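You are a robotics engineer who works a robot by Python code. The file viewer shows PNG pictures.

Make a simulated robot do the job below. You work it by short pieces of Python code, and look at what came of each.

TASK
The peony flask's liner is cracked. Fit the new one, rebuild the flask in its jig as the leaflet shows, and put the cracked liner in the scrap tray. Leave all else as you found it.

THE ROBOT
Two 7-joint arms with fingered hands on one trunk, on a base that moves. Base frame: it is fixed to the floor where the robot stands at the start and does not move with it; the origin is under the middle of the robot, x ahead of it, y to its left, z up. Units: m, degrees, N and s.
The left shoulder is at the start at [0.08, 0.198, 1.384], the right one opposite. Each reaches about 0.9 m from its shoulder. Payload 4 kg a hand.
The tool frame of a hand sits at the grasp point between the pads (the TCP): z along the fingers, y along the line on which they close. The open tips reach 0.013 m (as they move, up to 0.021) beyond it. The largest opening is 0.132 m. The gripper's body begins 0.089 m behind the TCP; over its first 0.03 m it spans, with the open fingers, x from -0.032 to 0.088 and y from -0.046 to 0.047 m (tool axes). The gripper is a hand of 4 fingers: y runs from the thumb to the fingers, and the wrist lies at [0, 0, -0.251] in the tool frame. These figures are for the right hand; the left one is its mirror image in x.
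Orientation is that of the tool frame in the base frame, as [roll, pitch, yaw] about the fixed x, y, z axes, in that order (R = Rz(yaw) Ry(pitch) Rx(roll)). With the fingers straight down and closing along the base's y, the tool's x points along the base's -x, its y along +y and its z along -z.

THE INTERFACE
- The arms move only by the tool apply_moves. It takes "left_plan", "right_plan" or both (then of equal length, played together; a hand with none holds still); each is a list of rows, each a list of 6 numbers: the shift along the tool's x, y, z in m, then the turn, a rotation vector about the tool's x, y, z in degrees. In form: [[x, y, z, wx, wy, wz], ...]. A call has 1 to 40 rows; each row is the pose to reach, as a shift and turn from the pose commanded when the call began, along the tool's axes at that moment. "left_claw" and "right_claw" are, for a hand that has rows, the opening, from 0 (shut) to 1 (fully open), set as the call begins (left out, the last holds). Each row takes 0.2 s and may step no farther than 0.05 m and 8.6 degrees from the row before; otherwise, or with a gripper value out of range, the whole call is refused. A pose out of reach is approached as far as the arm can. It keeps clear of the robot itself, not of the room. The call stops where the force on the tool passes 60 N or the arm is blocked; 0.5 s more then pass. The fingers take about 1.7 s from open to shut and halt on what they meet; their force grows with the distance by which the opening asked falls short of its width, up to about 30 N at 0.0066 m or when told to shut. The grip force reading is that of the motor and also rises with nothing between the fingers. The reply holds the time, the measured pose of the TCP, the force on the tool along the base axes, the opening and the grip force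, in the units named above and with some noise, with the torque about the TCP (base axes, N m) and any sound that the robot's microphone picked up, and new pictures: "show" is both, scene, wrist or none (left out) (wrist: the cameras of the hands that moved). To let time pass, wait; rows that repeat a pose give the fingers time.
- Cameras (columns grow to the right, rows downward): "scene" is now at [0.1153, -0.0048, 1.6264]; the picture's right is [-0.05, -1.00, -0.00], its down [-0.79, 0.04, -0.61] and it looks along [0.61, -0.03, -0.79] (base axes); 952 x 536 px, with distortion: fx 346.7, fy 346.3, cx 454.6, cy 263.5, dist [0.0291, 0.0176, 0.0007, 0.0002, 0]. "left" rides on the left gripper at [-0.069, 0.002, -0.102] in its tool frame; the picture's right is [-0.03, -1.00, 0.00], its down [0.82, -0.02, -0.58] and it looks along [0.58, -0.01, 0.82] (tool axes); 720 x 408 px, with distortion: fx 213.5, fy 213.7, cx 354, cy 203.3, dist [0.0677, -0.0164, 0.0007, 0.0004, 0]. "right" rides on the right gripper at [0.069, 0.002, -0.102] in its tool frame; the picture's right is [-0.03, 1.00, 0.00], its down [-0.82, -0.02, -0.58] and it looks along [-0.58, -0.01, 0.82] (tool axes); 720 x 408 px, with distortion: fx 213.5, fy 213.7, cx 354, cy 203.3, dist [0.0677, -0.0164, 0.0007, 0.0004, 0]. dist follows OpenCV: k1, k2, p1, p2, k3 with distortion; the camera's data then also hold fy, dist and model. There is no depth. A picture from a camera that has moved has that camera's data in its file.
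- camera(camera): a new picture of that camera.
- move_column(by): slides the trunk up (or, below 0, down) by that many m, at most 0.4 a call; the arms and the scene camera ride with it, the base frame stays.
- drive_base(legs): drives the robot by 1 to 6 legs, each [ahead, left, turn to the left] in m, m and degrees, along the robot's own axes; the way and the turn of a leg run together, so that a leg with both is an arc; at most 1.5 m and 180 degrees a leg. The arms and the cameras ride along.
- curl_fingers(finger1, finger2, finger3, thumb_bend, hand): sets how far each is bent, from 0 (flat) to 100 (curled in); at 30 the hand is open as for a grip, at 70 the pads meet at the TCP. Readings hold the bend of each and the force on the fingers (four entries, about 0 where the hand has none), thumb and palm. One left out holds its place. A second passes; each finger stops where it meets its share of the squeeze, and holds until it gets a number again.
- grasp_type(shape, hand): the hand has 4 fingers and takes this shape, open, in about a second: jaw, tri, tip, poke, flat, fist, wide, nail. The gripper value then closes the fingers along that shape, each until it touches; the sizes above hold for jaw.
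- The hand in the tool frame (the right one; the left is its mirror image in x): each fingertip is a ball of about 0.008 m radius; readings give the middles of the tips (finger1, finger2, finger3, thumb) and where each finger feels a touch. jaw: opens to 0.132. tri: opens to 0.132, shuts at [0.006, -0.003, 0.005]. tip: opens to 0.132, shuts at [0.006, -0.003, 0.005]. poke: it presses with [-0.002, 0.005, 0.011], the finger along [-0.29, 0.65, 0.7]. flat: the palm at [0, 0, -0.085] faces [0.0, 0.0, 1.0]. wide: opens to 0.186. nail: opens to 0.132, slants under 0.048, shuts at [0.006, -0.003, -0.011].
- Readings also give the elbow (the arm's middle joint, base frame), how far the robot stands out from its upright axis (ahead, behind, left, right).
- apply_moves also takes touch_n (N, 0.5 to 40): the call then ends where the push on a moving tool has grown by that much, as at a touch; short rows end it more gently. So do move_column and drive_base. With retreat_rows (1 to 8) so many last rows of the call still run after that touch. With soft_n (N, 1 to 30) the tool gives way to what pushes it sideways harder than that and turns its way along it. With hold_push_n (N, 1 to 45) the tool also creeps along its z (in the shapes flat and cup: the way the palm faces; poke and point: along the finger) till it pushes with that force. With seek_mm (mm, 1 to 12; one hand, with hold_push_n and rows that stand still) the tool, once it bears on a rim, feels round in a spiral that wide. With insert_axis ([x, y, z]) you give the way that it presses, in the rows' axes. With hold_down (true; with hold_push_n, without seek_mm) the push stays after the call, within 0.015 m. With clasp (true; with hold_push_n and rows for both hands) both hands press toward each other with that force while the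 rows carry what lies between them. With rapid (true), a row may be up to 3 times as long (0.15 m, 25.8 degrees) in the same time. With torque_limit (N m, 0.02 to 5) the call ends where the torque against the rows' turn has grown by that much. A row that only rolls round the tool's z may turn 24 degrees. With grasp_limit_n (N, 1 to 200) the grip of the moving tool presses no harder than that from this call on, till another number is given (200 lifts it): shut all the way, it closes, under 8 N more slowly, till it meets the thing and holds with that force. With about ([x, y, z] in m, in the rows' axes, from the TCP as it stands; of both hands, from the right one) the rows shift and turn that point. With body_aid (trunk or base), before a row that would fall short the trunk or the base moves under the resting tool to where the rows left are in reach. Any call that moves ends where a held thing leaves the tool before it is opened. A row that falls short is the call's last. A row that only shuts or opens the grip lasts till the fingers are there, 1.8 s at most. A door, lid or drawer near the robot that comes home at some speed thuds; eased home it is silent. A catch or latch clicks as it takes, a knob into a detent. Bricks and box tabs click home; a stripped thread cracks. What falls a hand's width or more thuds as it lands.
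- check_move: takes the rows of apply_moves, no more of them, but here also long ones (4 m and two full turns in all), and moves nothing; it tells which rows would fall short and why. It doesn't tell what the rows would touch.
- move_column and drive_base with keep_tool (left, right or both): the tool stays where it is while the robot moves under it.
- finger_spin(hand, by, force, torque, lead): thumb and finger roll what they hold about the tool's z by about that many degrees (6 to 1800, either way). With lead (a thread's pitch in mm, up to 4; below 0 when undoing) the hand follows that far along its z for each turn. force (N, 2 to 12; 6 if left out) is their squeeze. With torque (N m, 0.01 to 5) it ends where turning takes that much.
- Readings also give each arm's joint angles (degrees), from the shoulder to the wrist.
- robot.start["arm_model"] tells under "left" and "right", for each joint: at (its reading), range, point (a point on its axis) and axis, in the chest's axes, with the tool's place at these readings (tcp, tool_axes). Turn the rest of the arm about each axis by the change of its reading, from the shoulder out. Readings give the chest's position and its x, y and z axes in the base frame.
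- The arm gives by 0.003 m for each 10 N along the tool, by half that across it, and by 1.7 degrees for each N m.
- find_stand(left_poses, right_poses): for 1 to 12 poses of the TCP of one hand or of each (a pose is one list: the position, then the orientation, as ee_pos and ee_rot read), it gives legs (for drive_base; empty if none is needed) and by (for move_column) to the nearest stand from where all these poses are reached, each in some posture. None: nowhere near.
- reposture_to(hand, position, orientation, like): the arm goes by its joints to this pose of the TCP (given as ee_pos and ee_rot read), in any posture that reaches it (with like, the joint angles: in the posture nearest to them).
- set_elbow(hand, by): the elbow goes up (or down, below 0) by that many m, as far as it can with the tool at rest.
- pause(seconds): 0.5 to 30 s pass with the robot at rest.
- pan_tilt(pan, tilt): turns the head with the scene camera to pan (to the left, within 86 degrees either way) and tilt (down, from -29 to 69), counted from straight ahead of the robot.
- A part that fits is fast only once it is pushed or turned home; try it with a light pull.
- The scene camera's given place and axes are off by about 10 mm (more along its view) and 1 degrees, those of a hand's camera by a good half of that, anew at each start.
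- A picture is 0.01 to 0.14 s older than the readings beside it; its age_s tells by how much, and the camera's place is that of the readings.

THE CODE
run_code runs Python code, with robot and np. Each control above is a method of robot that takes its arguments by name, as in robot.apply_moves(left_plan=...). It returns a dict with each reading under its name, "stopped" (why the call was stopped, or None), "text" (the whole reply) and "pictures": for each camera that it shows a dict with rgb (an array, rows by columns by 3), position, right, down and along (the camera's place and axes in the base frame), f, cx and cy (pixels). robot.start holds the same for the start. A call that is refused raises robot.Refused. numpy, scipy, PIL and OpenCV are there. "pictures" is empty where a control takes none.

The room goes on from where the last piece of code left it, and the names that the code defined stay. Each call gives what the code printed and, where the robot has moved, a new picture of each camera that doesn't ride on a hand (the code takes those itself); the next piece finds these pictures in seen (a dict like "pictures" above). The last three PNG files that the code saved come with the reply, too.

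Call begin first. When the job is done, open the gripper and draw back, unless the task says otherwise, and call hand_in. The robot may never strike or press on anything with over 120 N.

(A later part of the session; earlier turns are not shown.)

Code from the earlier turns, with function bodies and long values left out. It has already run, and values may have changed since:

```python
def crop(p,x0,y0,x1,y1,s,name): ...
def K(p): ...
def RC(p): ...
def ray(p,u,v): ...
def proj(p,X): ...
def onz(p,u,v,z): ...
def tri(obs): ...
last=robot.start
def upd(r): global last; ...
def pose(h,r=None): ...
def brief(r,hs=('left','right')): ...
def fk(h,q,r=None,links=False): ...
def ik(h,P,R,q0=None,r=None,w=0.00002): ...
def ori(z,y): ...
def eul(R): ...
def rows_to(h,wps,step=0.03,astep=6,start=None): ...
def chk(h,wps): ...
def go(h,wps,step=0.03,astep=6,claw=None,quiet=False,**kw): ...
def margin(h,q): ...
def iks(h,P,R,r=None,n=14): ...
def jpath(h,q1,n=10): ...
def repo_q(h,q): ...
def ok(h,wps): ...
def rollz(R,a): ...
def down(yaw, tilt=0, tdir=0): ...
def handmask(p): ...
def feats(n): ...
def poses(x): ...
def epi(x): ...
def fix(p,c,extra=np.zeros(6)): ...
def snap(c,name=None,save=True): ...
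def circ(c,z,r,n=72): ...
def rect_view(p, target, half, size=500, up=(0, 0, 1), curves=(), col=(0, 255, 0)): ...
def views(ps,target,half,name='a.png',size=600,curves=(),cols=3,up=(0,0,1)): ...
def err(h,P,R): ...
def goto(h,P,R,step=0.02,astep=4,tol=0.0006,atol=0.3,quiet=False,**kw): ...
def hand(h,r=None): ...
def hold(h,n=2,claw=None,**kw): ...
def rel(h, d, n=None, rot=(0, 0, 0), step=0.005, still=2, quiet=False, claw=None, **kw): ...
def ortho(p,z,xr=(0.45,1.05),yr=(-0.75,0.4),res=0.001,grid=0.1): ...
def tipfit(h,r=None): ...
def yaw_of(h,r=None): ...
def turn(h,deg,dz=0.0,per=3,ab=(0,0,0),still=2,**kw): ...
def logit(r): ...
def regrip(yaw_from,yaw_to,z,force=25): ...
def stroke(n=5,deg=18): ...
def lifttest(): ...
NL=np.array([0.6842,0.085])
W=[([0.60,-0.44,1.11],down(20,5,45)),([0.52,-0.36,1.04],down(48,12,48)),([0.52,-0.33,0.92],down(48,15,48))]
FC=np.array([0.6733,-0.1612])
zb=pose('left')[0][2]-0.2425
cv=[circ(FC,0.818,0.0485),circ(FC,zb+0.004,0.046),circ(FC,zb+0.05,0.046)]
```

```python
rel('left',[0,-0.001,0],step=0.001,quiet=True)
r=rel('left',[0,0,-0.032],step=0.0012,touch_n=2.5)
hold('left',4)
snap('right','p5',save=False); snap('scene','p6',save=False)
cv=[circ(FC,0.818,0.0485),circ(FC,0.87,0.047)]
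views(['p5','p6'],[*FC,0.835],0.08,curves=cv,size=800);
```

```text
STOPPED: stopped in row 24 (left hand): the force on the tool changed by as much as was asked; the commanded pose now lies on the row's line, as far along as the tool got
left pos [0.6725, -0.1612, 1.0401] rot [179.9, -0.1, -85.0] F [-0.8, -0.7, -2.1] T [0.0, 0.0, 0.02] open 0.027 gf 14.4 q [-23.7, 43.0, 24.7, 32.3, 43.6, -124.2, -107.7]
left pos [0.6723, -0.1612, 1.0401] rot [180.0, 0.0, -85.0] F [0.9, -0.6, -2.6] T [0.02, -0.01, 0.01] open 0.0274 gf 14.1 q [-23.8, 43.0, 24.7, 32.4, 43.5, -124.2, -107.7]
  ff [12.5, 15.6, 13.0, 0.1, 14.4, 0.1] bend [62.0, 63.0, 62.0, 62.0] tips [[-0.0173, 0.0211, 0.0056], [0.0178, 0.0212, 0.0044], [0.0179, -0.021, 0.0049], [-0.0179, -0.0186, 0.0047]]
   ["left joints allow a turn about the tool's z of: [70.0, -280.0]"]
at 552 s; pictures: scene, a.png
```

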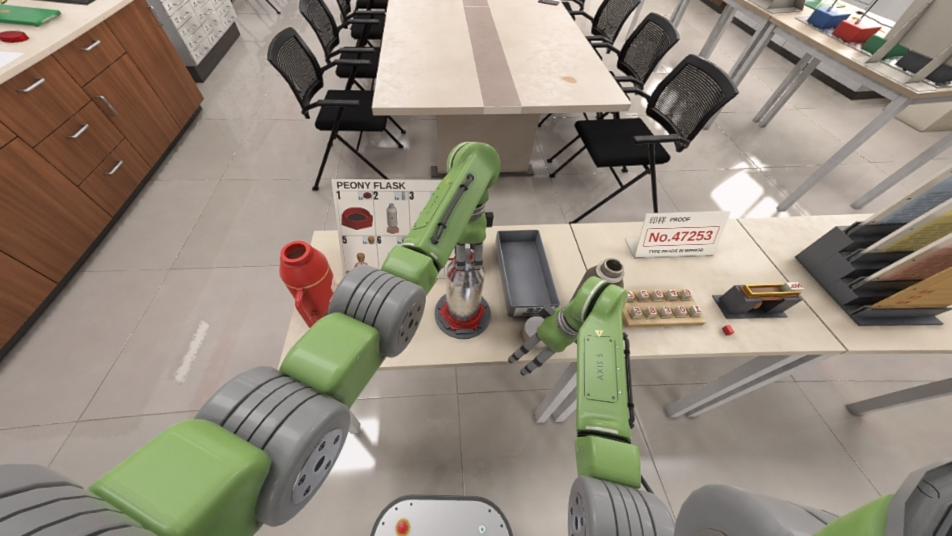

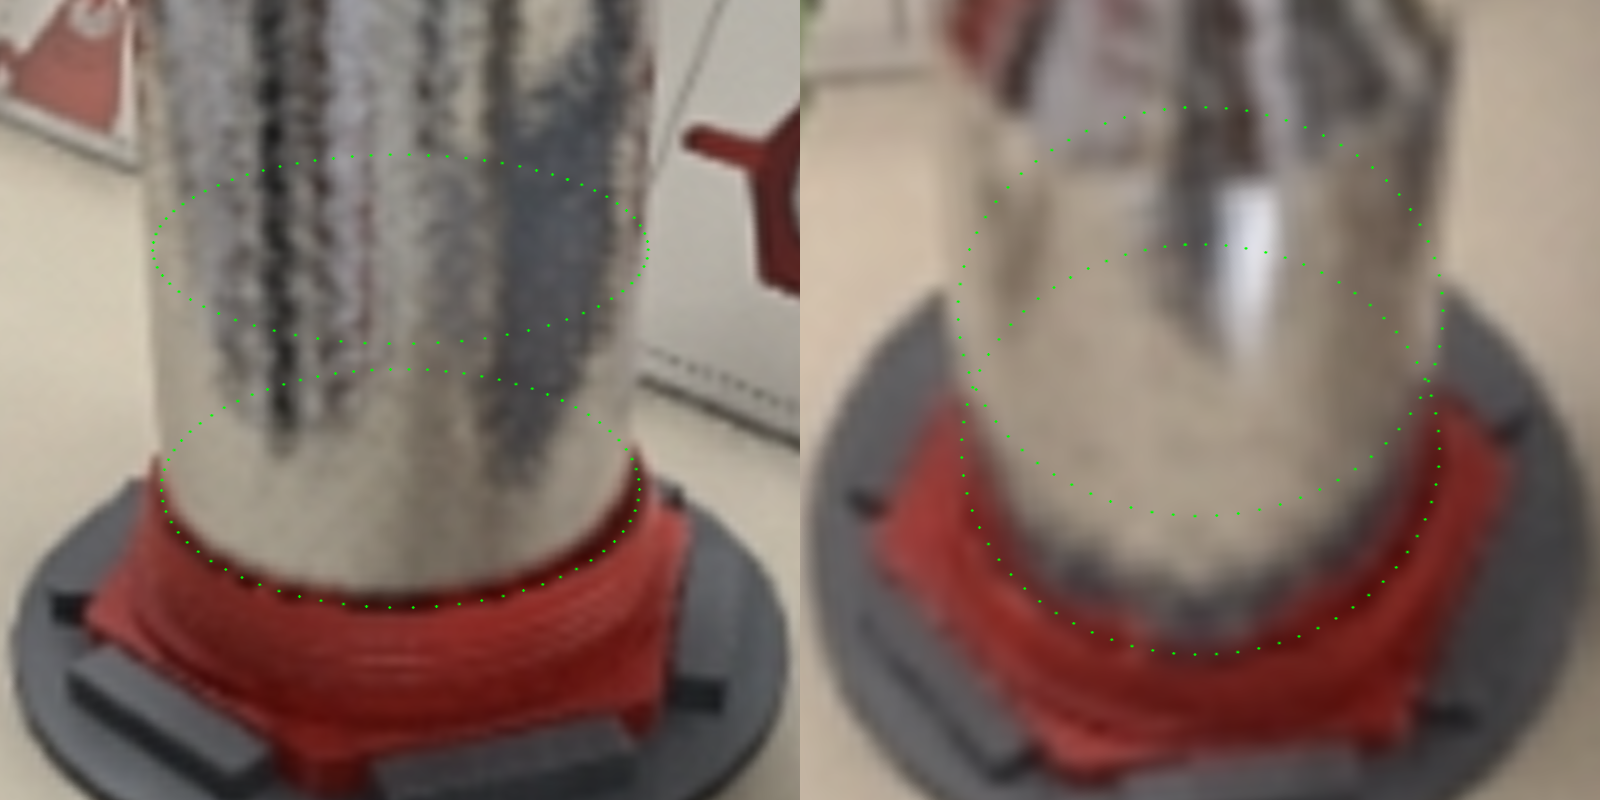

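```python
rel('left',[0,0,0.002],step=0.001,quiet=True)
rel('left',[0.001,-0.0008,0],step=0.001)
r=rel('left',[0,0,-0.006],step=0.0007,touch_n=5)
hold('left',4); tipfit('left')
hold('left',3,claw=0,grasp_limit_n=5)
hold('left',5,claw=0.6)
rel('left',[0,0,0.05],step=0.005,touch_n=3)
upd(robot.pause(seconds=0.5))
snap('left','q1'); snap('right','q2',save=False); snap('scene','q3',save=False)
cv=[circ(FC,0.818,0.0485),circ(FC,0.87,0.047)]
views(['q2','q3'],[*FC,0.835],0.08,curves=cv,size=700);
cv=[circ(FC,1.047,0.0225),circ(FC,0.985,0.047)]
views(['q1','q3'],[*FC,1.03],0.06,curves=cv,size=700,name='b.png');
```

```text
left pos [0.6733, -0.1633, 1.0431] rot [179.9, -0.1, -85.0] F [0.3, -0.3, -3.3] T [0.05, -0.01, 0.01] open 0.0274 gf 13.7 q [-23.8, 43.6, 24.4, 32.0, 43.5, -124.1, -107.7]
STOPPED: stopped in row 8 (left hand): the force on the tool changed by as much as was asked; the commanded pose now lies on the row's line, as far along as the tool got
left pos [0.6752, -0.1622, 1.0418] rot [179.9, 0.0, -85.0] F [-0.5, 0.2, -2.0] T [0.05, 0.04, 0.02] open 0.0276 gf 14.0 q [-23.7, 44.3, 23.7, 31.6, 43.1, -123.4, -108.2]
left pos [0.675, -0.1622, 1.0419] rot [179.9, 0.0, -85.0] F [-0.1, -0.4, -1.8] T [0.02, 0.05, -0.01] open 0.0276 gf 13.9 q [-23.8, 44.2, 23.7, 31.6, 43.1, -123.4, -108.2]
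  ff [13.0, 15.9, 13.5, 0.0, 14.6, 0.0] bend [62.0, 63.0, 62.0, 62.0] tips [[-0.0173, 0.0211, 0.0056], [0.0178, 0.0212, 0.0044], [0.0179, -0.021, 0.0049], [-0.0179, -0.0186, 0.0047]]
   ["left joints allow a turn about the tool's z of: [60.0, -280.0]"]
  tip circle (tool) [0.0008 0.0005 0.0049] r 0.0271 world [ 0.6746 -0.1631  1.037 ]
left pos [0.6744, -0.1616, 1.0428] rot [180.0, -0.1, -85.0] F [-1.1, 0.2, -0.7] T [0.02, 0.02, -0.02] open 0.0278 gf 5.4 q [-23.8, 44.0, 23.9, 31.8, 43.1, -123.5, -108.1]
  ff [6.5, 7.3, 6.2, 0.0, 6.0, 0.0] bend [62.0, 62.0, 62.0, 62.0] tips [[-0.0177, 0.0221, 0.0048], [0.0174, 0.0216, 0.0045], [0.0178, -0.022, 0.005], [-0.0184, -0.0204, 0.0044]]
   ["left joints allow a turn about the tool's z of: [60.0, -280.0]"]
left pos [0.6743, -0.1607, 1.0409] rot [180.0, -0.1, -85.0] F [-0.6, 0.2, 0.4] T [0.06, 0.03, 0.0] open 0.0782 gf 0.1 q [-23.7, 43.9, 23.9, 31.8, 43.1, -123.4, -108.2]
  ff [0.0, 0.0, 0.0, 0.0, 0.0, 0.0] bend [46.0, 46.0, 46.0, 47.0] tips [[-0.0179, 0.0462, 0.0049], [0.0179, 0.0466, 0.0046], [0.0179, -0.0473, 0.005], [-0.0189, -0.048, 0.0047]]
   ["left joints allow a turn about the tool's z of: [60.0, -280.0]"]
left pos [0.6727, -0.1607, 1.0925] rot [180.0, -0.1, -85.0] F [-0.4, 0.3, 0.5] T [-0.02, -0.04, 0.0] open 0.0782 gf 0.1 q [-23.9, 43.4, 32.0, 29.7, 48.8, -132.5, -102.3]
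at 565 s; pictures: scene, q1.png, a.png, b.png
```

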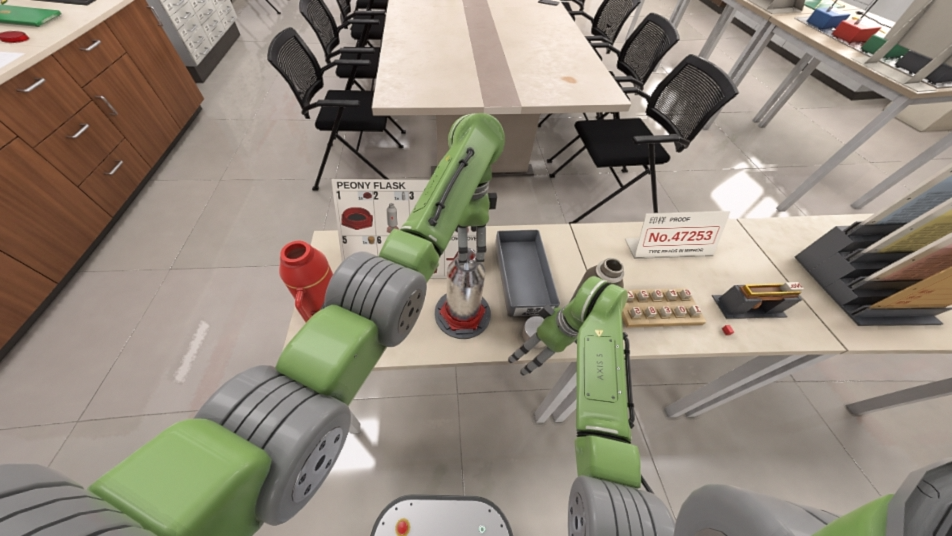

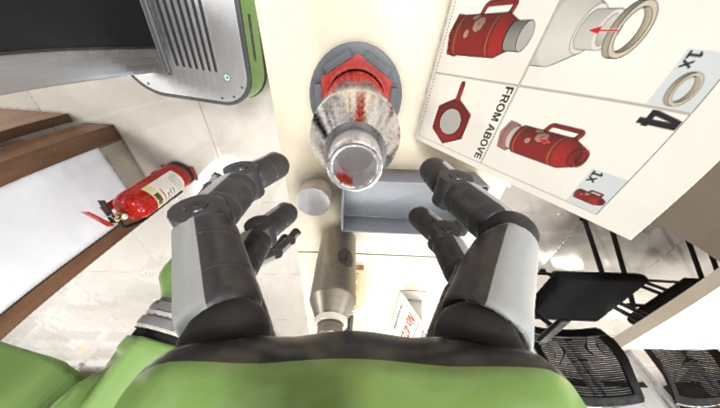

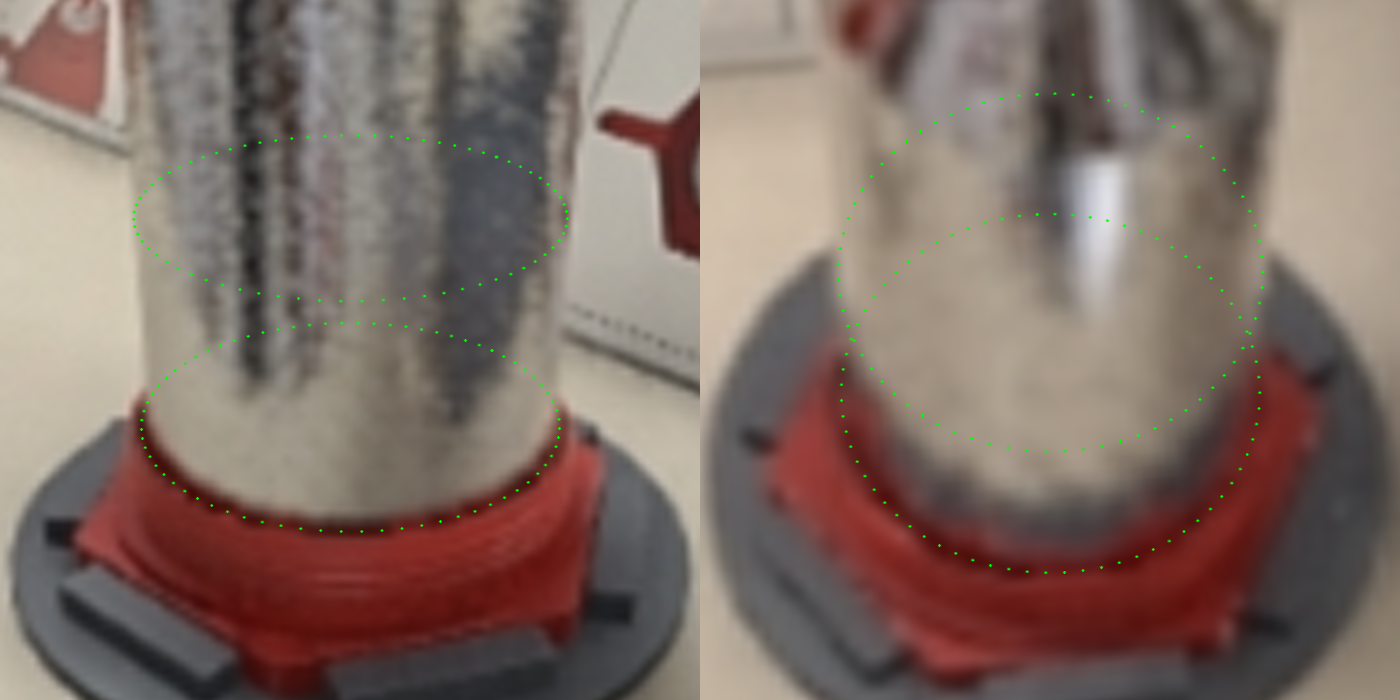

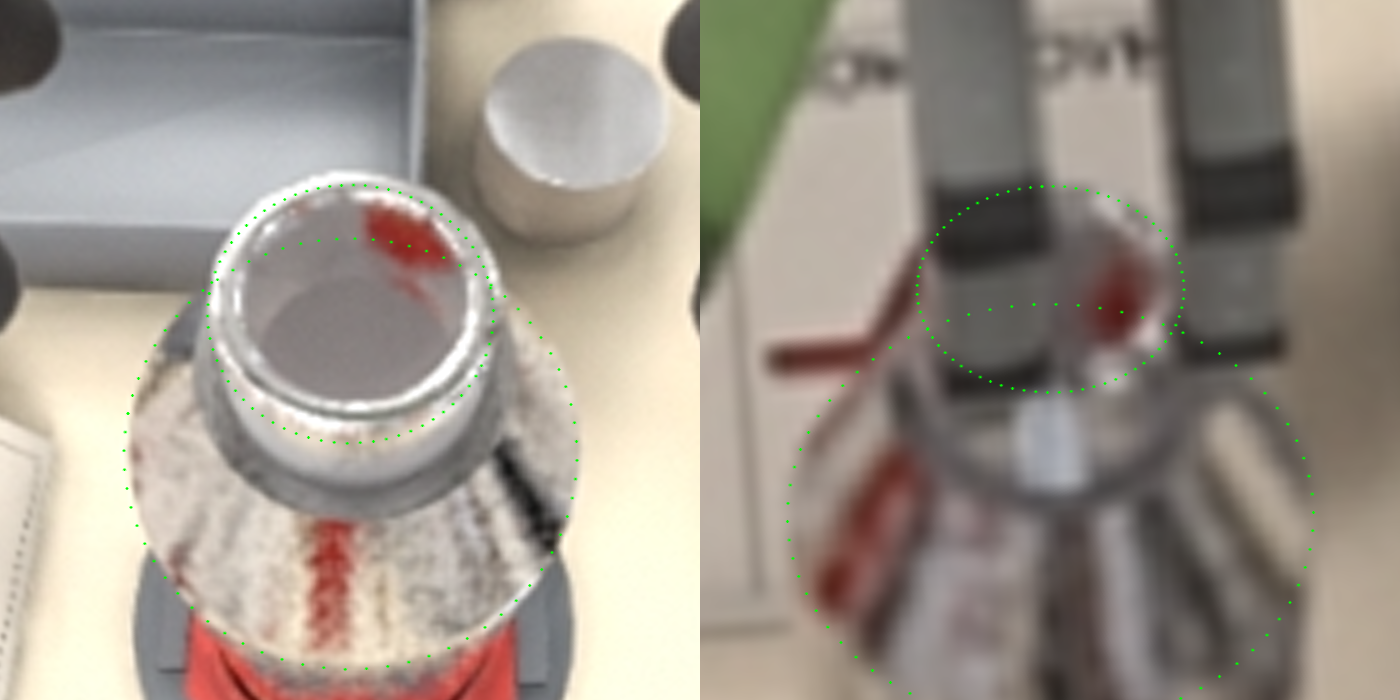

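```python
go('left',[([0.675,-0.10,1.11],down(95)),([0.672,0.02,1.06],down(95,15,-90))],step=0.015,claw=1.0)
W=[([0.52,-0.37,1.03],down(30,15,30)),([0.55,-0.50,1.02],down(0,22,0))]
if ok('right',W): go('right',W,step=0.015,astep=4)
upd(robot.pause(seconds=0.5)); snap('right','r10')
OP=np.array([0.6665,-0.5058])
W=[([0.58,-0.505,1.09],down(0,10,0)),([*OP,1.09],down(0))]
if ok('right',W): go('right',W,step=0.015,astep=4,claw=0.62)
goto('right',[*OP,1.06],down(0),step=0.008); upd(robot.pause(seconds=0.5)); snap('right','r11')
cv=[circ(OP,1.029,0.0225),circ(OP,1.009,0.0305),circ(OP,1.001,0.0305)]
views(['r10','r11'],[*OP,1.012],0.045,curves=cv,size=800);
```

```text
left pos [0.6739, 0.0179, 1.0581] rot [178.5, -15.0, -84.8] F [0.0, -0.6, 0.5] T [0.02, -0.01, 0.0] open 0.1314 gf 0.0 q [0.4, 24.5, 43.6, 38.8, 66.2, -135.2, -120.2]
right pos [0.55, -0.498, 1.0187] rot [180.0, 22.1, -179.6] F [0.7, 0.0, -0.5] T [0.03, 0.01, -0.03] open 0.1319 gf 0.0 q [29.5, -21.2, 62.5, 70.7, 153.8, 112.9, 25.4]
right pos [0.6704, -0.5083, 1.0904] rot [-179.9, -0.1, 179.7] F [0.0, 0.1, -0.3] T [-0.01, 0.01, 0.01] open 0.0814 gf 0.0 q [19.6, 35.3, 45.8, 23.4, 131.7, 131.7, 22.3]
right pos [0.667, -0.5055, 1.06] rot [-180.0, 0.3, -179.9] F [-0.9, 0.6, 0.0] T [0.0, -0.01, 0.0] open 0.0814 gf 0.1 q [19.5, 31.6, 44.2, 27.0, 134.2, 128.3, 24.2]
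at 579 s; pictures: scene, r10.png, r11.png, a.png
```

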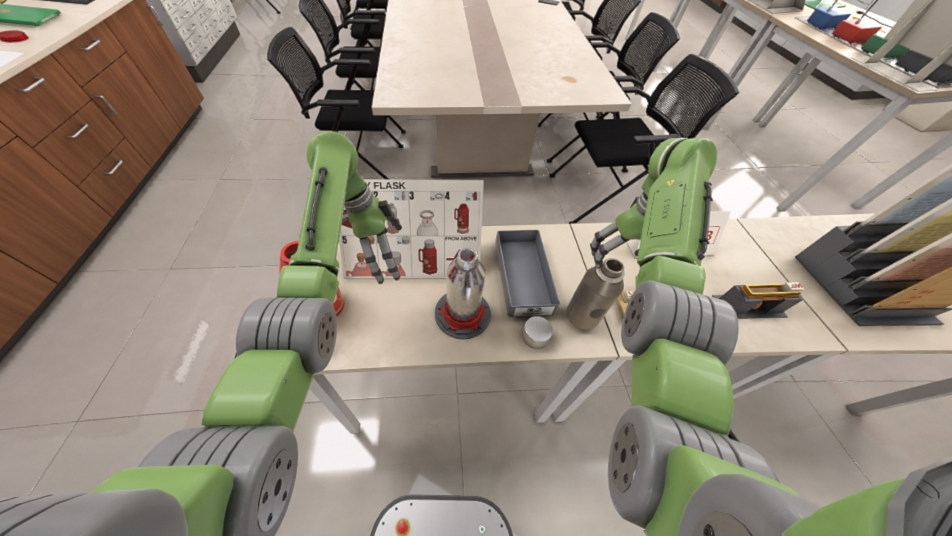

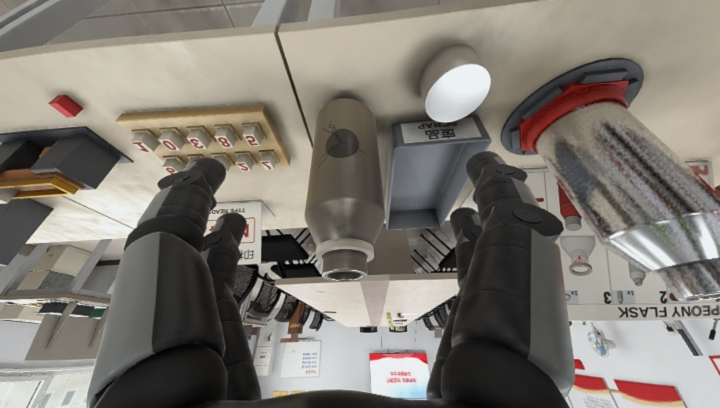

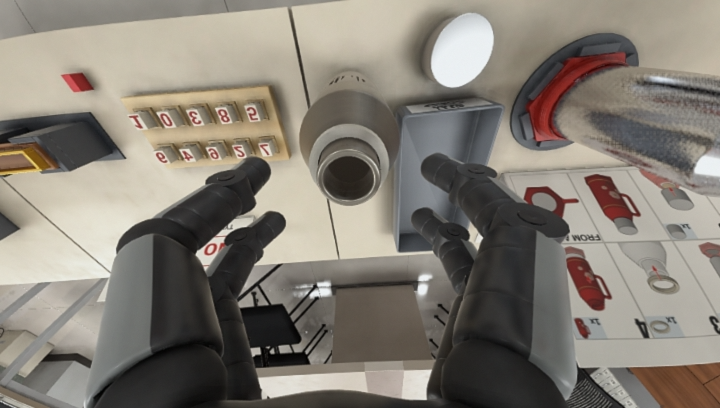

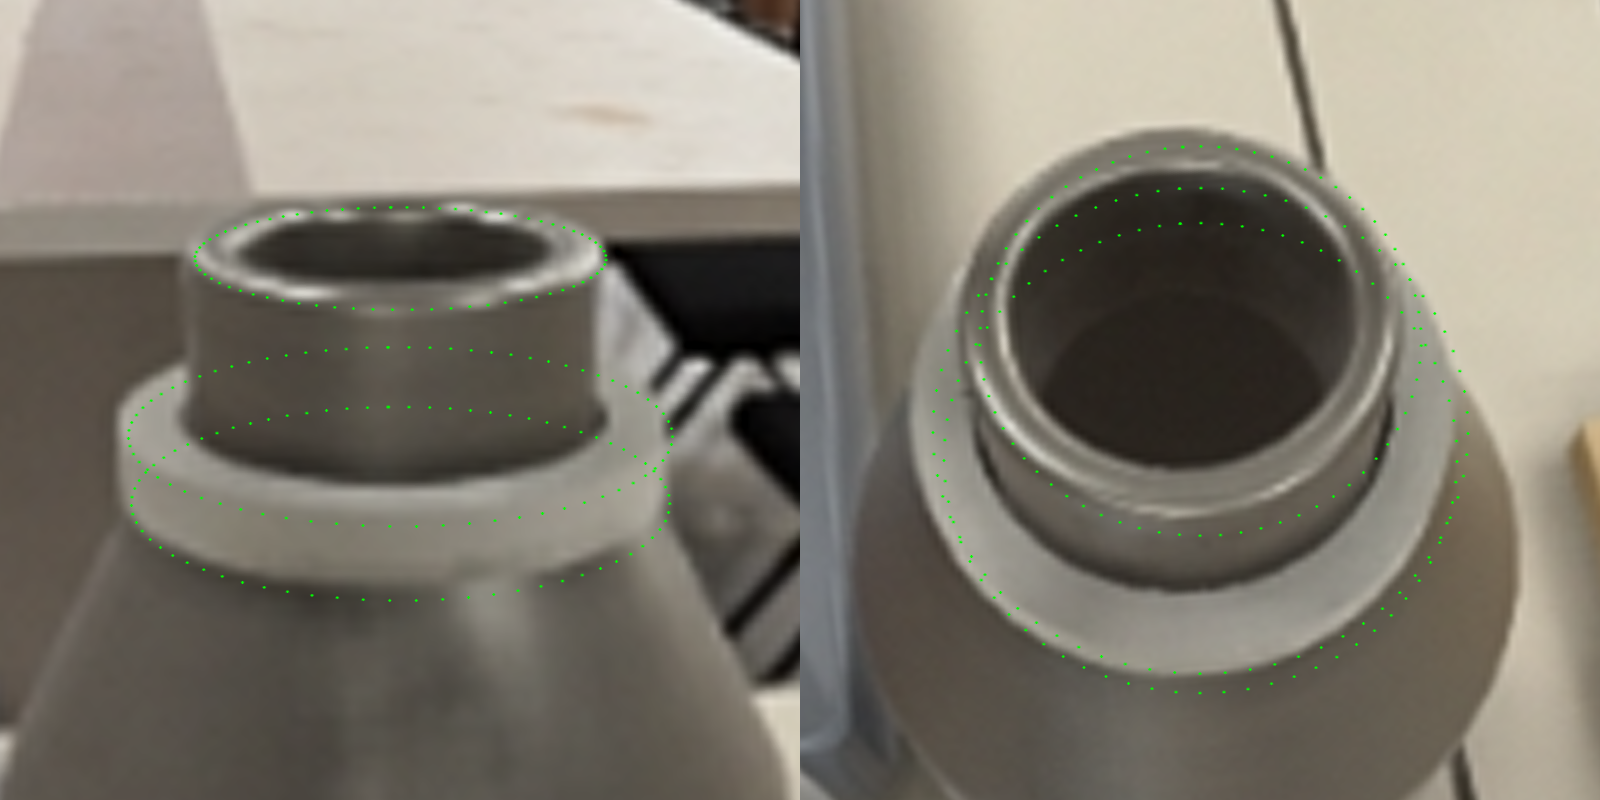

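```python
RP=np.array([0.6683,-0.5045])
goto('right',[*RP,1.035],down(0),step=0.006)
r=goto('right',[*RP,1.0105],down(0),step=0.003,touch_n=2.5)
snap('right','r12',save=False)
hold('right',14,claw=0,grasp_limit_n=8); tipfit('right')
RING_GRIP=pose('right')
snap('right','r13')
r=rel('right',[0,0,0.006],step=0.001,still=4,touch_n=2.5); hand('right')
snap('right','r14')
```

```text
right pos [0.6677, -0.5044, 1.0344] rot [-179.8, 0.0, 179.9] F [0.5, -0.4, -1.1] T [-0.02, -0.01, -0.02] open 0.0814 gf 0.0 q [19.2, 32.7, 39.3, 28.0, 136.6, 123.9, 27.4]
right pos [0.6666, -0.5048, 1.0126] rot [179.8, 0.1, -179.7] F [-0.5, 0.5, -0.2] T [0.0, 0.01, 0.02] open 0.0814 gf 0.0 q [19.5, 32.8, 35.9, 28.9, 139.1, 120.3, 28.9]
right pos [0.6667, -0.5044, 1.0123] rot [179.8, 0.1, -179.7] F [0.5, 1.0, 0.3] T [-0.03, -0.04, 0.05] open 0.0452 gf 8.2 q [19.4, 32.9, 35.8, 28.8, 139.1, 120.3, 29.0]
  ff [7.2, 7.5, 8.3, 0.0, 6.0, 0.0] bend [57.0, 56.0, 56.0, 57.0] tips [[0.0184, 0.0294, 0.005], [-0.018, 0.0314, 0.0049], [-0.018, -0.0317, 0.0046], [0.019, -0.0308, 0.0049]]
   ["right joints allow a turn about the tool's z of: [150.0, -200.0]"]
  tip circle (tool) [-0.0009 -0.0005  0.0049] r 0.0359 world [ 0.6676 -0.5049  1.0074]
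right pos [0.6659, -0.5044, 1.0168] rot [179.8, 0.1, -179.7] F [-0.1, 0.7, -0.3] T [-0.01, -0.01, 0.03] open 0.0452 gf 8.2 q [19.4, 32.5, 36.9, 28.8, 138.4, 121.4, 28.3]
  ff [7.1, 7.3, 8.3, 0.0, 6.0, 0.1] bend [57.0, 56.0, 56.0, 57.0] tips [[0.0184, 0.0294, 0.005], [-0.018, 0.0314, 0.0049], [-0.018, -0.0317, 0.0046], [0.019, -0.0308, 0.0049]]
   ["right joints allow a turn about the tool's z of: [150.0, -200.0]"]
at 592 s; pictures: scene, r13.png, r14.png
```

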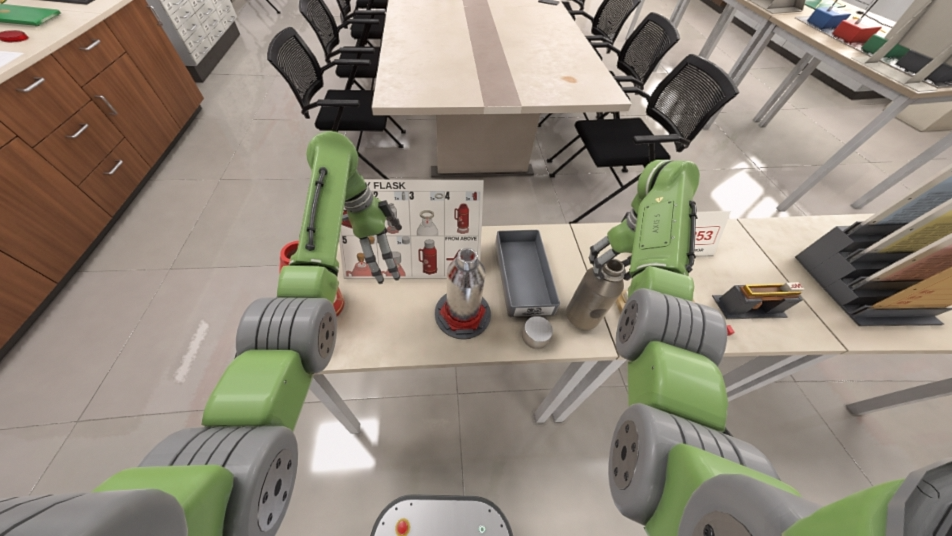

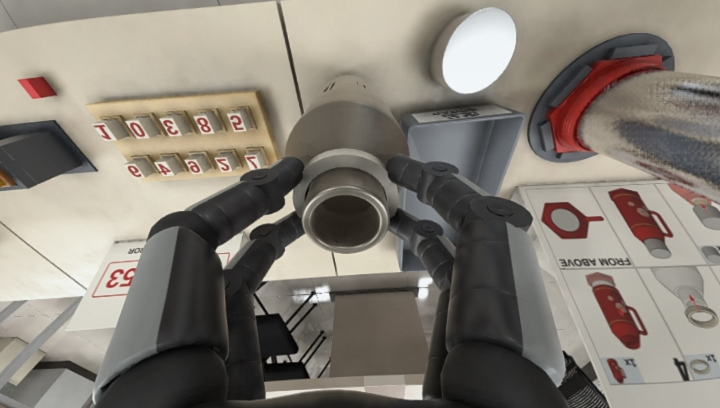

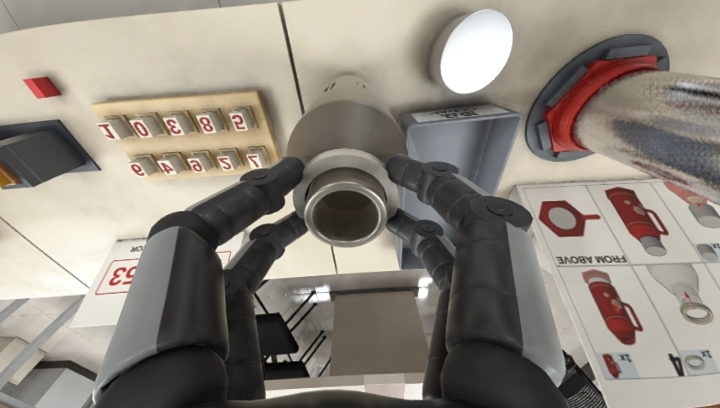

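```python
r=rel('right',[0,0,0.028],step=0.001,still=3,touch_n=2.0)
snap('right','r15',save=False)
if not r['stopped']:
    r=rel('right',[0,0,0.04],step=0.005); hand('right'); tipfit('right')
    snap('right','r16')
    goto('right',[FC[0]-0.0009,FC[1]+0.0003,1.085],down(0),step=0.012)
    upd(robot.pause(seconds=0.5)); snap('right','r17'); snap('left','r18')
```

```text
right pos [0.6643, -0.505, 1.0472] rot [179.8, 0.1, -179.7] F [-0.2, 0.1, -0.4] T [0.03, -0.02, 0.0] open 0.0455 gf 8.4 q [19.5, 31.8, 42.3, 26.8, 135.9, 125.7, 25.7]
right pos [0.6668, -0.5059, 1.0876] rot [179.8, 0.1, -179.7] F [-0.3, -0.2, 0.4] T [0.0, -0.02, -0.01] open 0.0455 gf 8.0 q [19.5, 32.6, 47.4, 24.7, 131.8, 132.1, 21.7]
  ff [7.3, 7.9, 8.7, 0.1, 7.0, 0.0] bend [57.0, 56.0, 56.0, 56.0] tips [[0.0184, 0.0294, 0.005], [-0.018, 0.0314, 0.0049], [-0.018, -0.0317, 0.0046], [0.0181, -0.0294, 0.0053]]
   ["right joints allow a turn about the tool's z of: [160.0, -200.0]"]
  tip circle (tool) [-0.0017 -0.      0.0049] r 0.0355 world [ 0.6685 -0.5059  1.0827]
right pos [0.6729, -0.1601, 1.0842] rot [180.0, -0.2, 179.8] F [-0.5, 0.2, -0.5] T [0.02, -0.01, 0.0] open 0.0455 gf 8.1 q [-16.0, 31.8, 43.1, 32.4, 128.5, 136.7, 54.4]
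at 609 s; pictures: scene, r16.png, r17.png, r18.png
```

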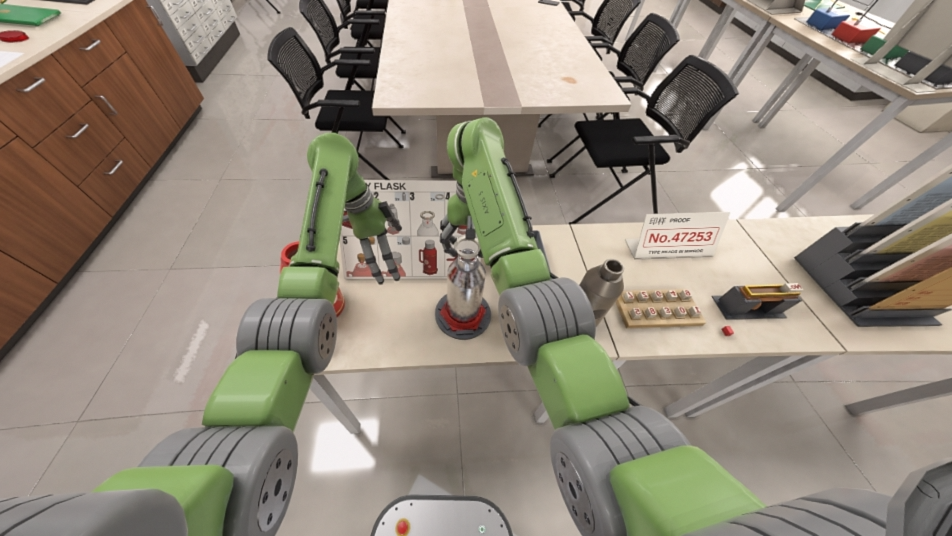

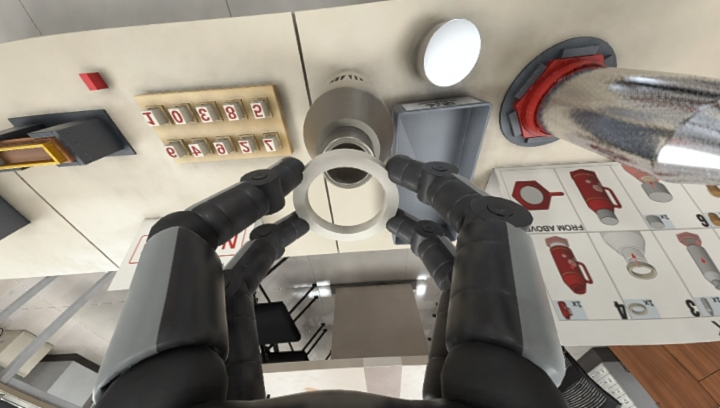

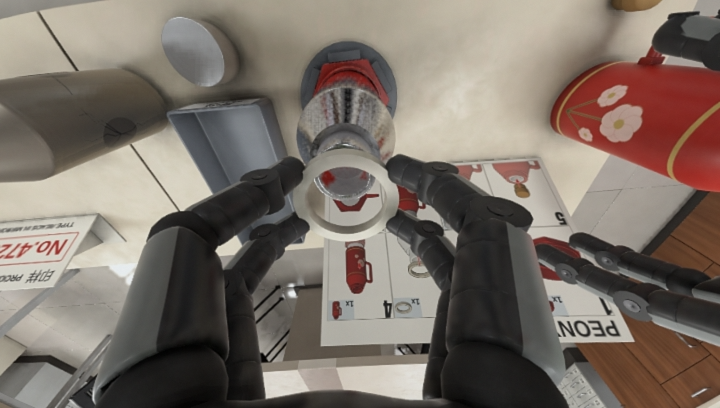

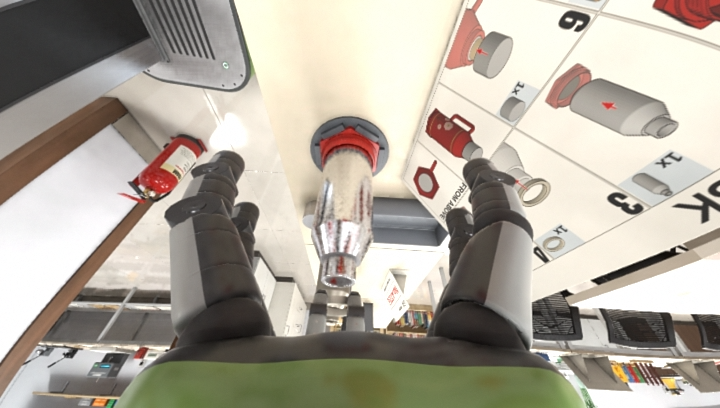

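```python
rel('right',[0,0,-0.0225],step=0.003,touch_n=2,still=3)
upd(robot.pause(seconds=0.5)); brief(last,('right',)); snap('right','r19'); snap('left','r20',save=False)
P_,R_=pose('right'); c=P_+R_.apply([-0.0012,-0.0002,0])
cv=[circ(c,c[2]-0.003,0.0305),circ(c,c[2]-0.003,0.0235),circ(c,1.048,0.0225)]
views(['r19','r20'],[*FC,1.05],0.045,curves=cv,size=800);
views(['r19','r20'],[*FC,1.05],0.045,size=800,name='b.png');
```

```text
right pos [0.6713, -0.1606, 1.0616] rot [180.0, -0.1, 179.8] F [-0.6, 0.2, -0.1] T [0.03, -0.01, -0.01] open 0.0455 gf 7.7 q [-16.0, 31.3, 39.8, 34.2, 130.9, 133.2, 56.8]
right pos [0.6713, -0.1606, 1.0616] rot [180.0, -0.1, 179.8] F [-0.2, -0.1, -0.3] T [0.0, 0.01, 0.02] open 0.0455 gf 7.7 q [-16.0, 31.3, 39.8, 34.2, 130.9, 133.3, 56.8]
at 612 s; pictures: scene, r19.png, a.png, b.png
```

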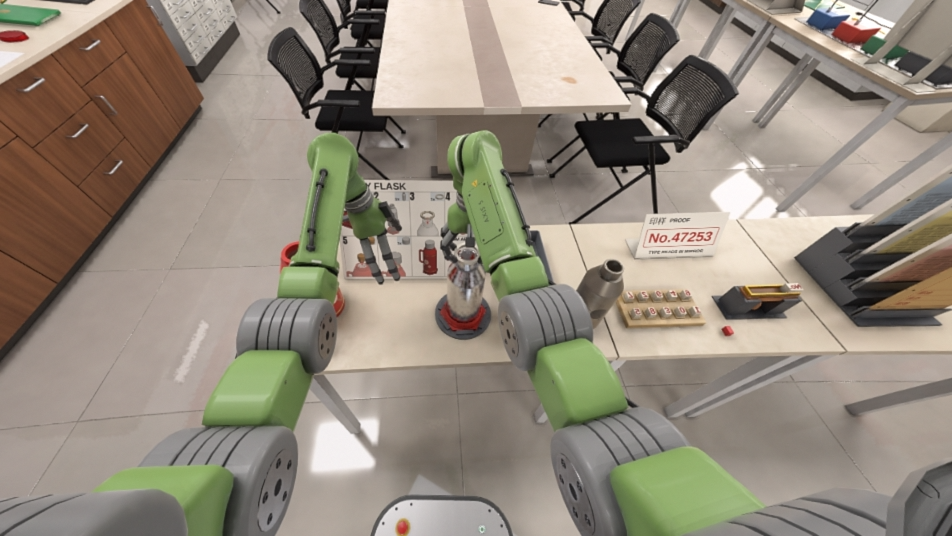

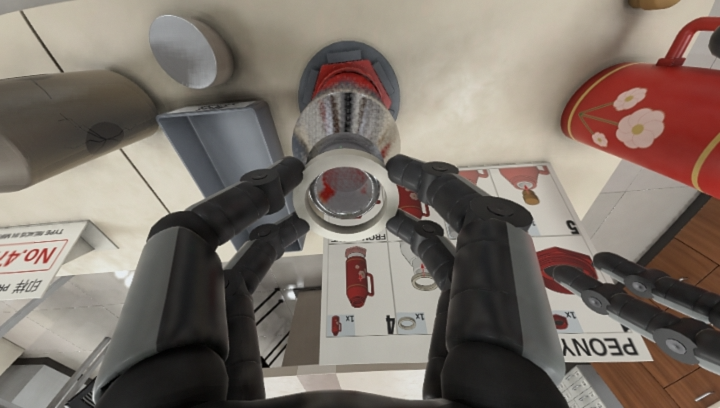

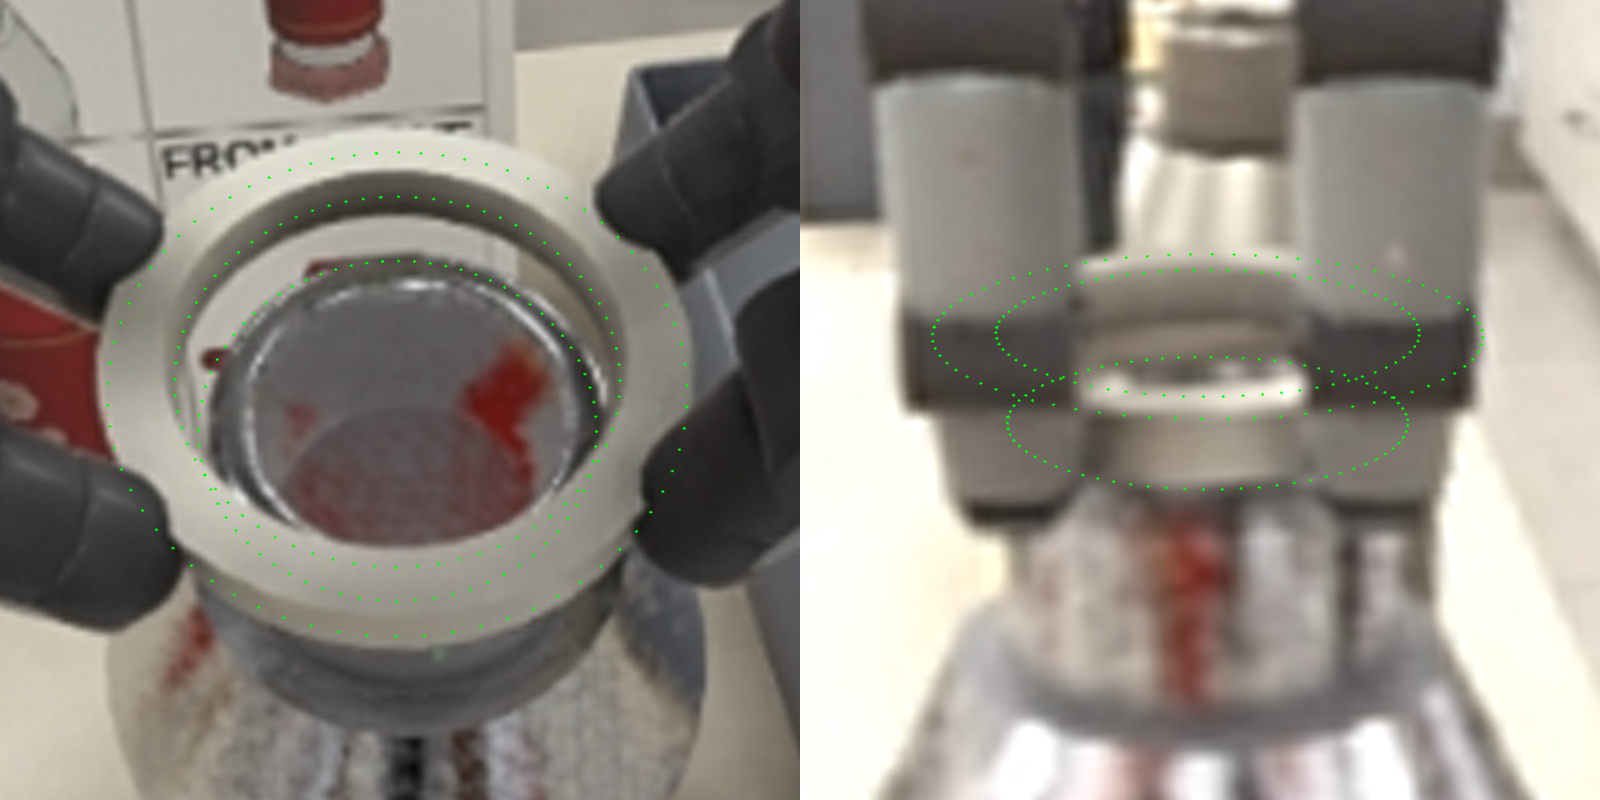

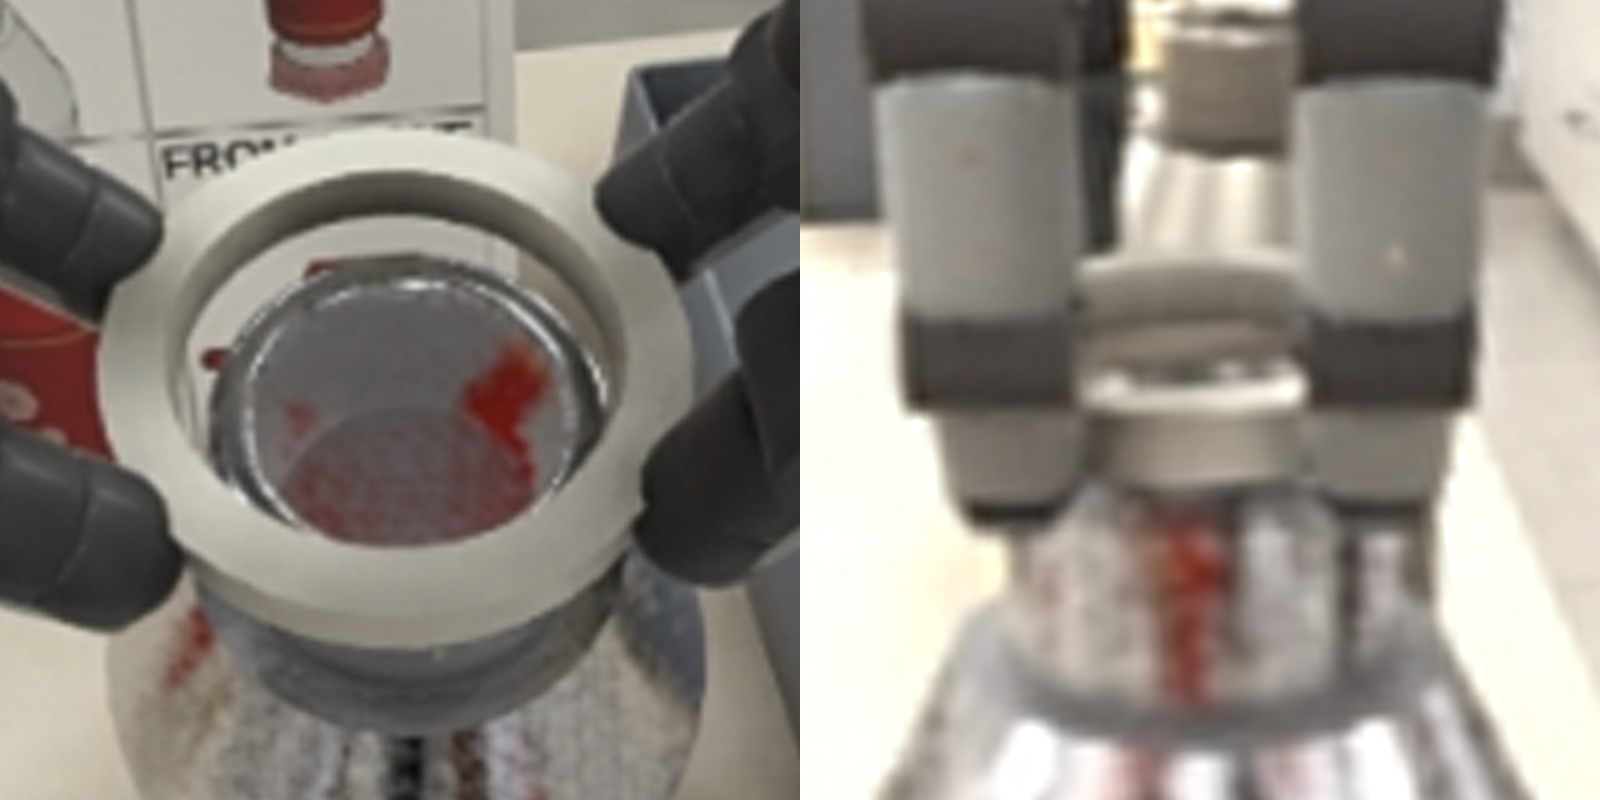

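```python
rel('right',[-0.0022,-0.0014,-0.001],step=0.001,still=4)
snap('right','r21',save=False); snap('left','r22',save=False)
views(['r21','r22'],[*FC,1.05],0.045,size=800,name='b.png');
```

```text
right pos [0.6711, -0.1623, 1.0607] rot [180.0, -0.1, 179.8] F [0.4, -0.4, 0.1] T [-0.02, 0.01, 0.03] open 0.0455 gf 8.1 q [-15.9, 30.6, 40.3, 34.6, 130.7, 133.5, 56.6]
at 614 s; pictures: scene, b.png
```

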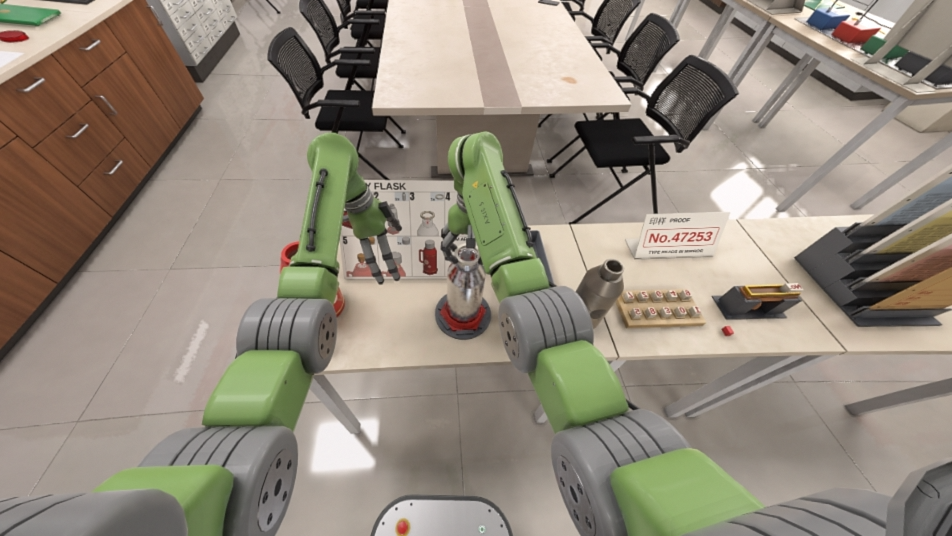

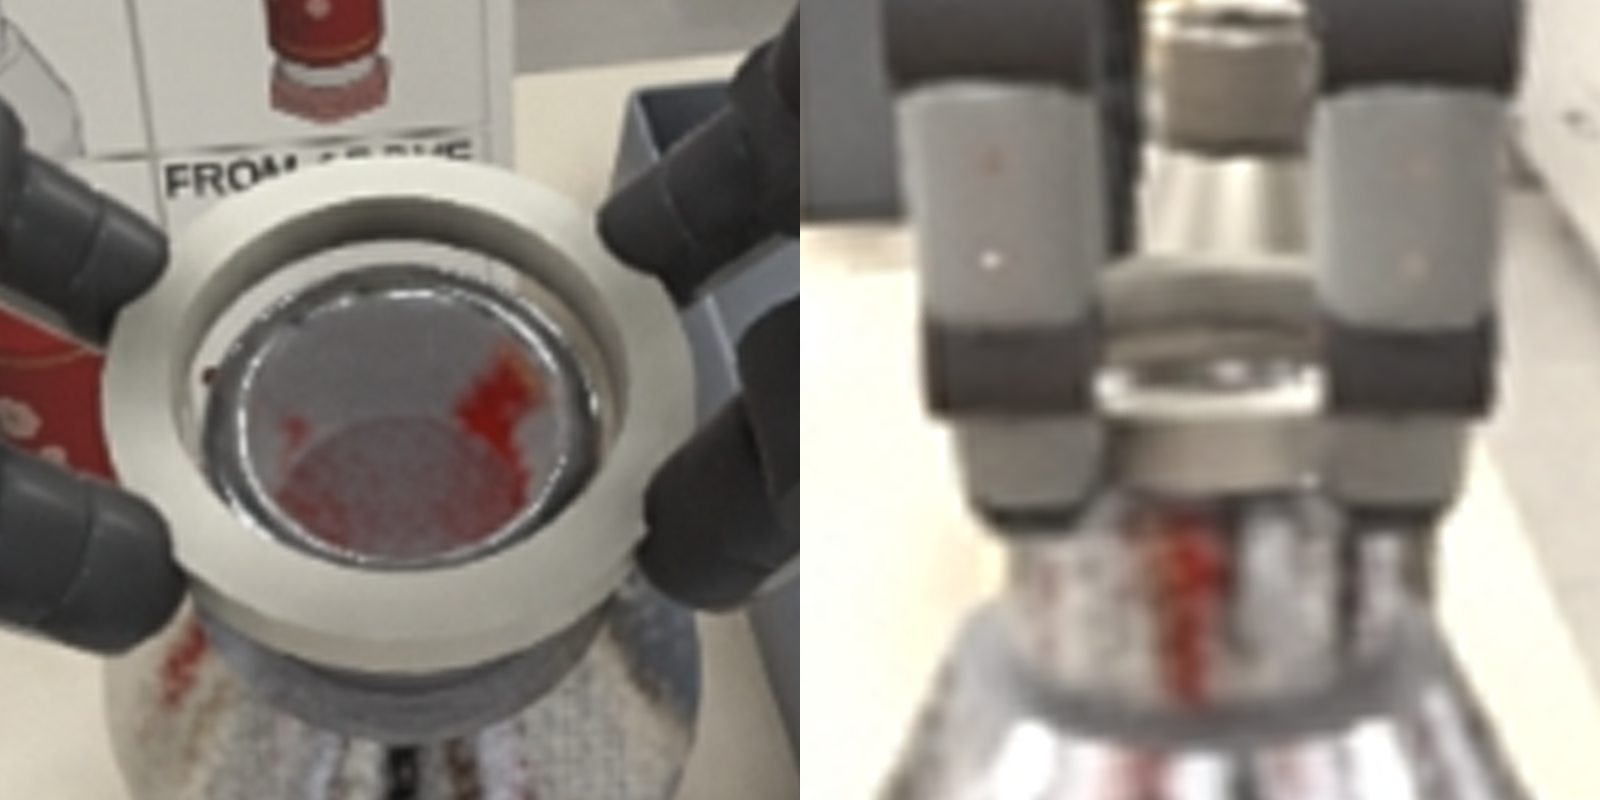

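```python
r=rel('right',[0,0,-0.034],step=0.001,still=0,touch_n=2.0)
hold('right',3)
snap('right','r23'); snap('left','r24',save=False)
views(['r23','r24'],[*FC,1.03],0.045,size=800,name='b.png');
```

```text
STOPPED: stopped in row 6 (right hand): the force on the tool changed by as much as was asked; the commanded pose now lies on the row's line, as far along as the tool got
right pos [0.6697, -0.1607, 1.0584] rot [179.9, -0.2, 179.8] F [-0.1, -0.2, -0.1] T [0.0, -0.02, 0.02] open 0.0455 gf 7.4 q [-15.9, 30.4, 40.1, 34.8, 130.9, 133.3, 56.7]
right pos [0.6693, -0.1603, 1.0582] rot [180.0, -0.1, 179.8] F [-0.1, 0.7, -0.2] T [0.03, 0.04, -0.02] open 0.0455 gf 7.8 q [-15.9, 30.4, 40.1, 35.0, 130.9, 133.2, 56.8]
  ff [7.9, 7.9, 9.1, 0.0, 6.6, 0.0] bend [57.0, 56.0, 56.0, 57.0] tips [[0.0184, 0.0294, 0.005], [-0.018, 0.0314, 0.0049], [-0.0176, -0.0323, 0.0038], [0.0178, -0.0298, 0.005]]
   ["right joints allow a turn about the tool's z of: [120.0, -240.0]"]
at 617 s; pictures: scene, r23.png, b.png
```

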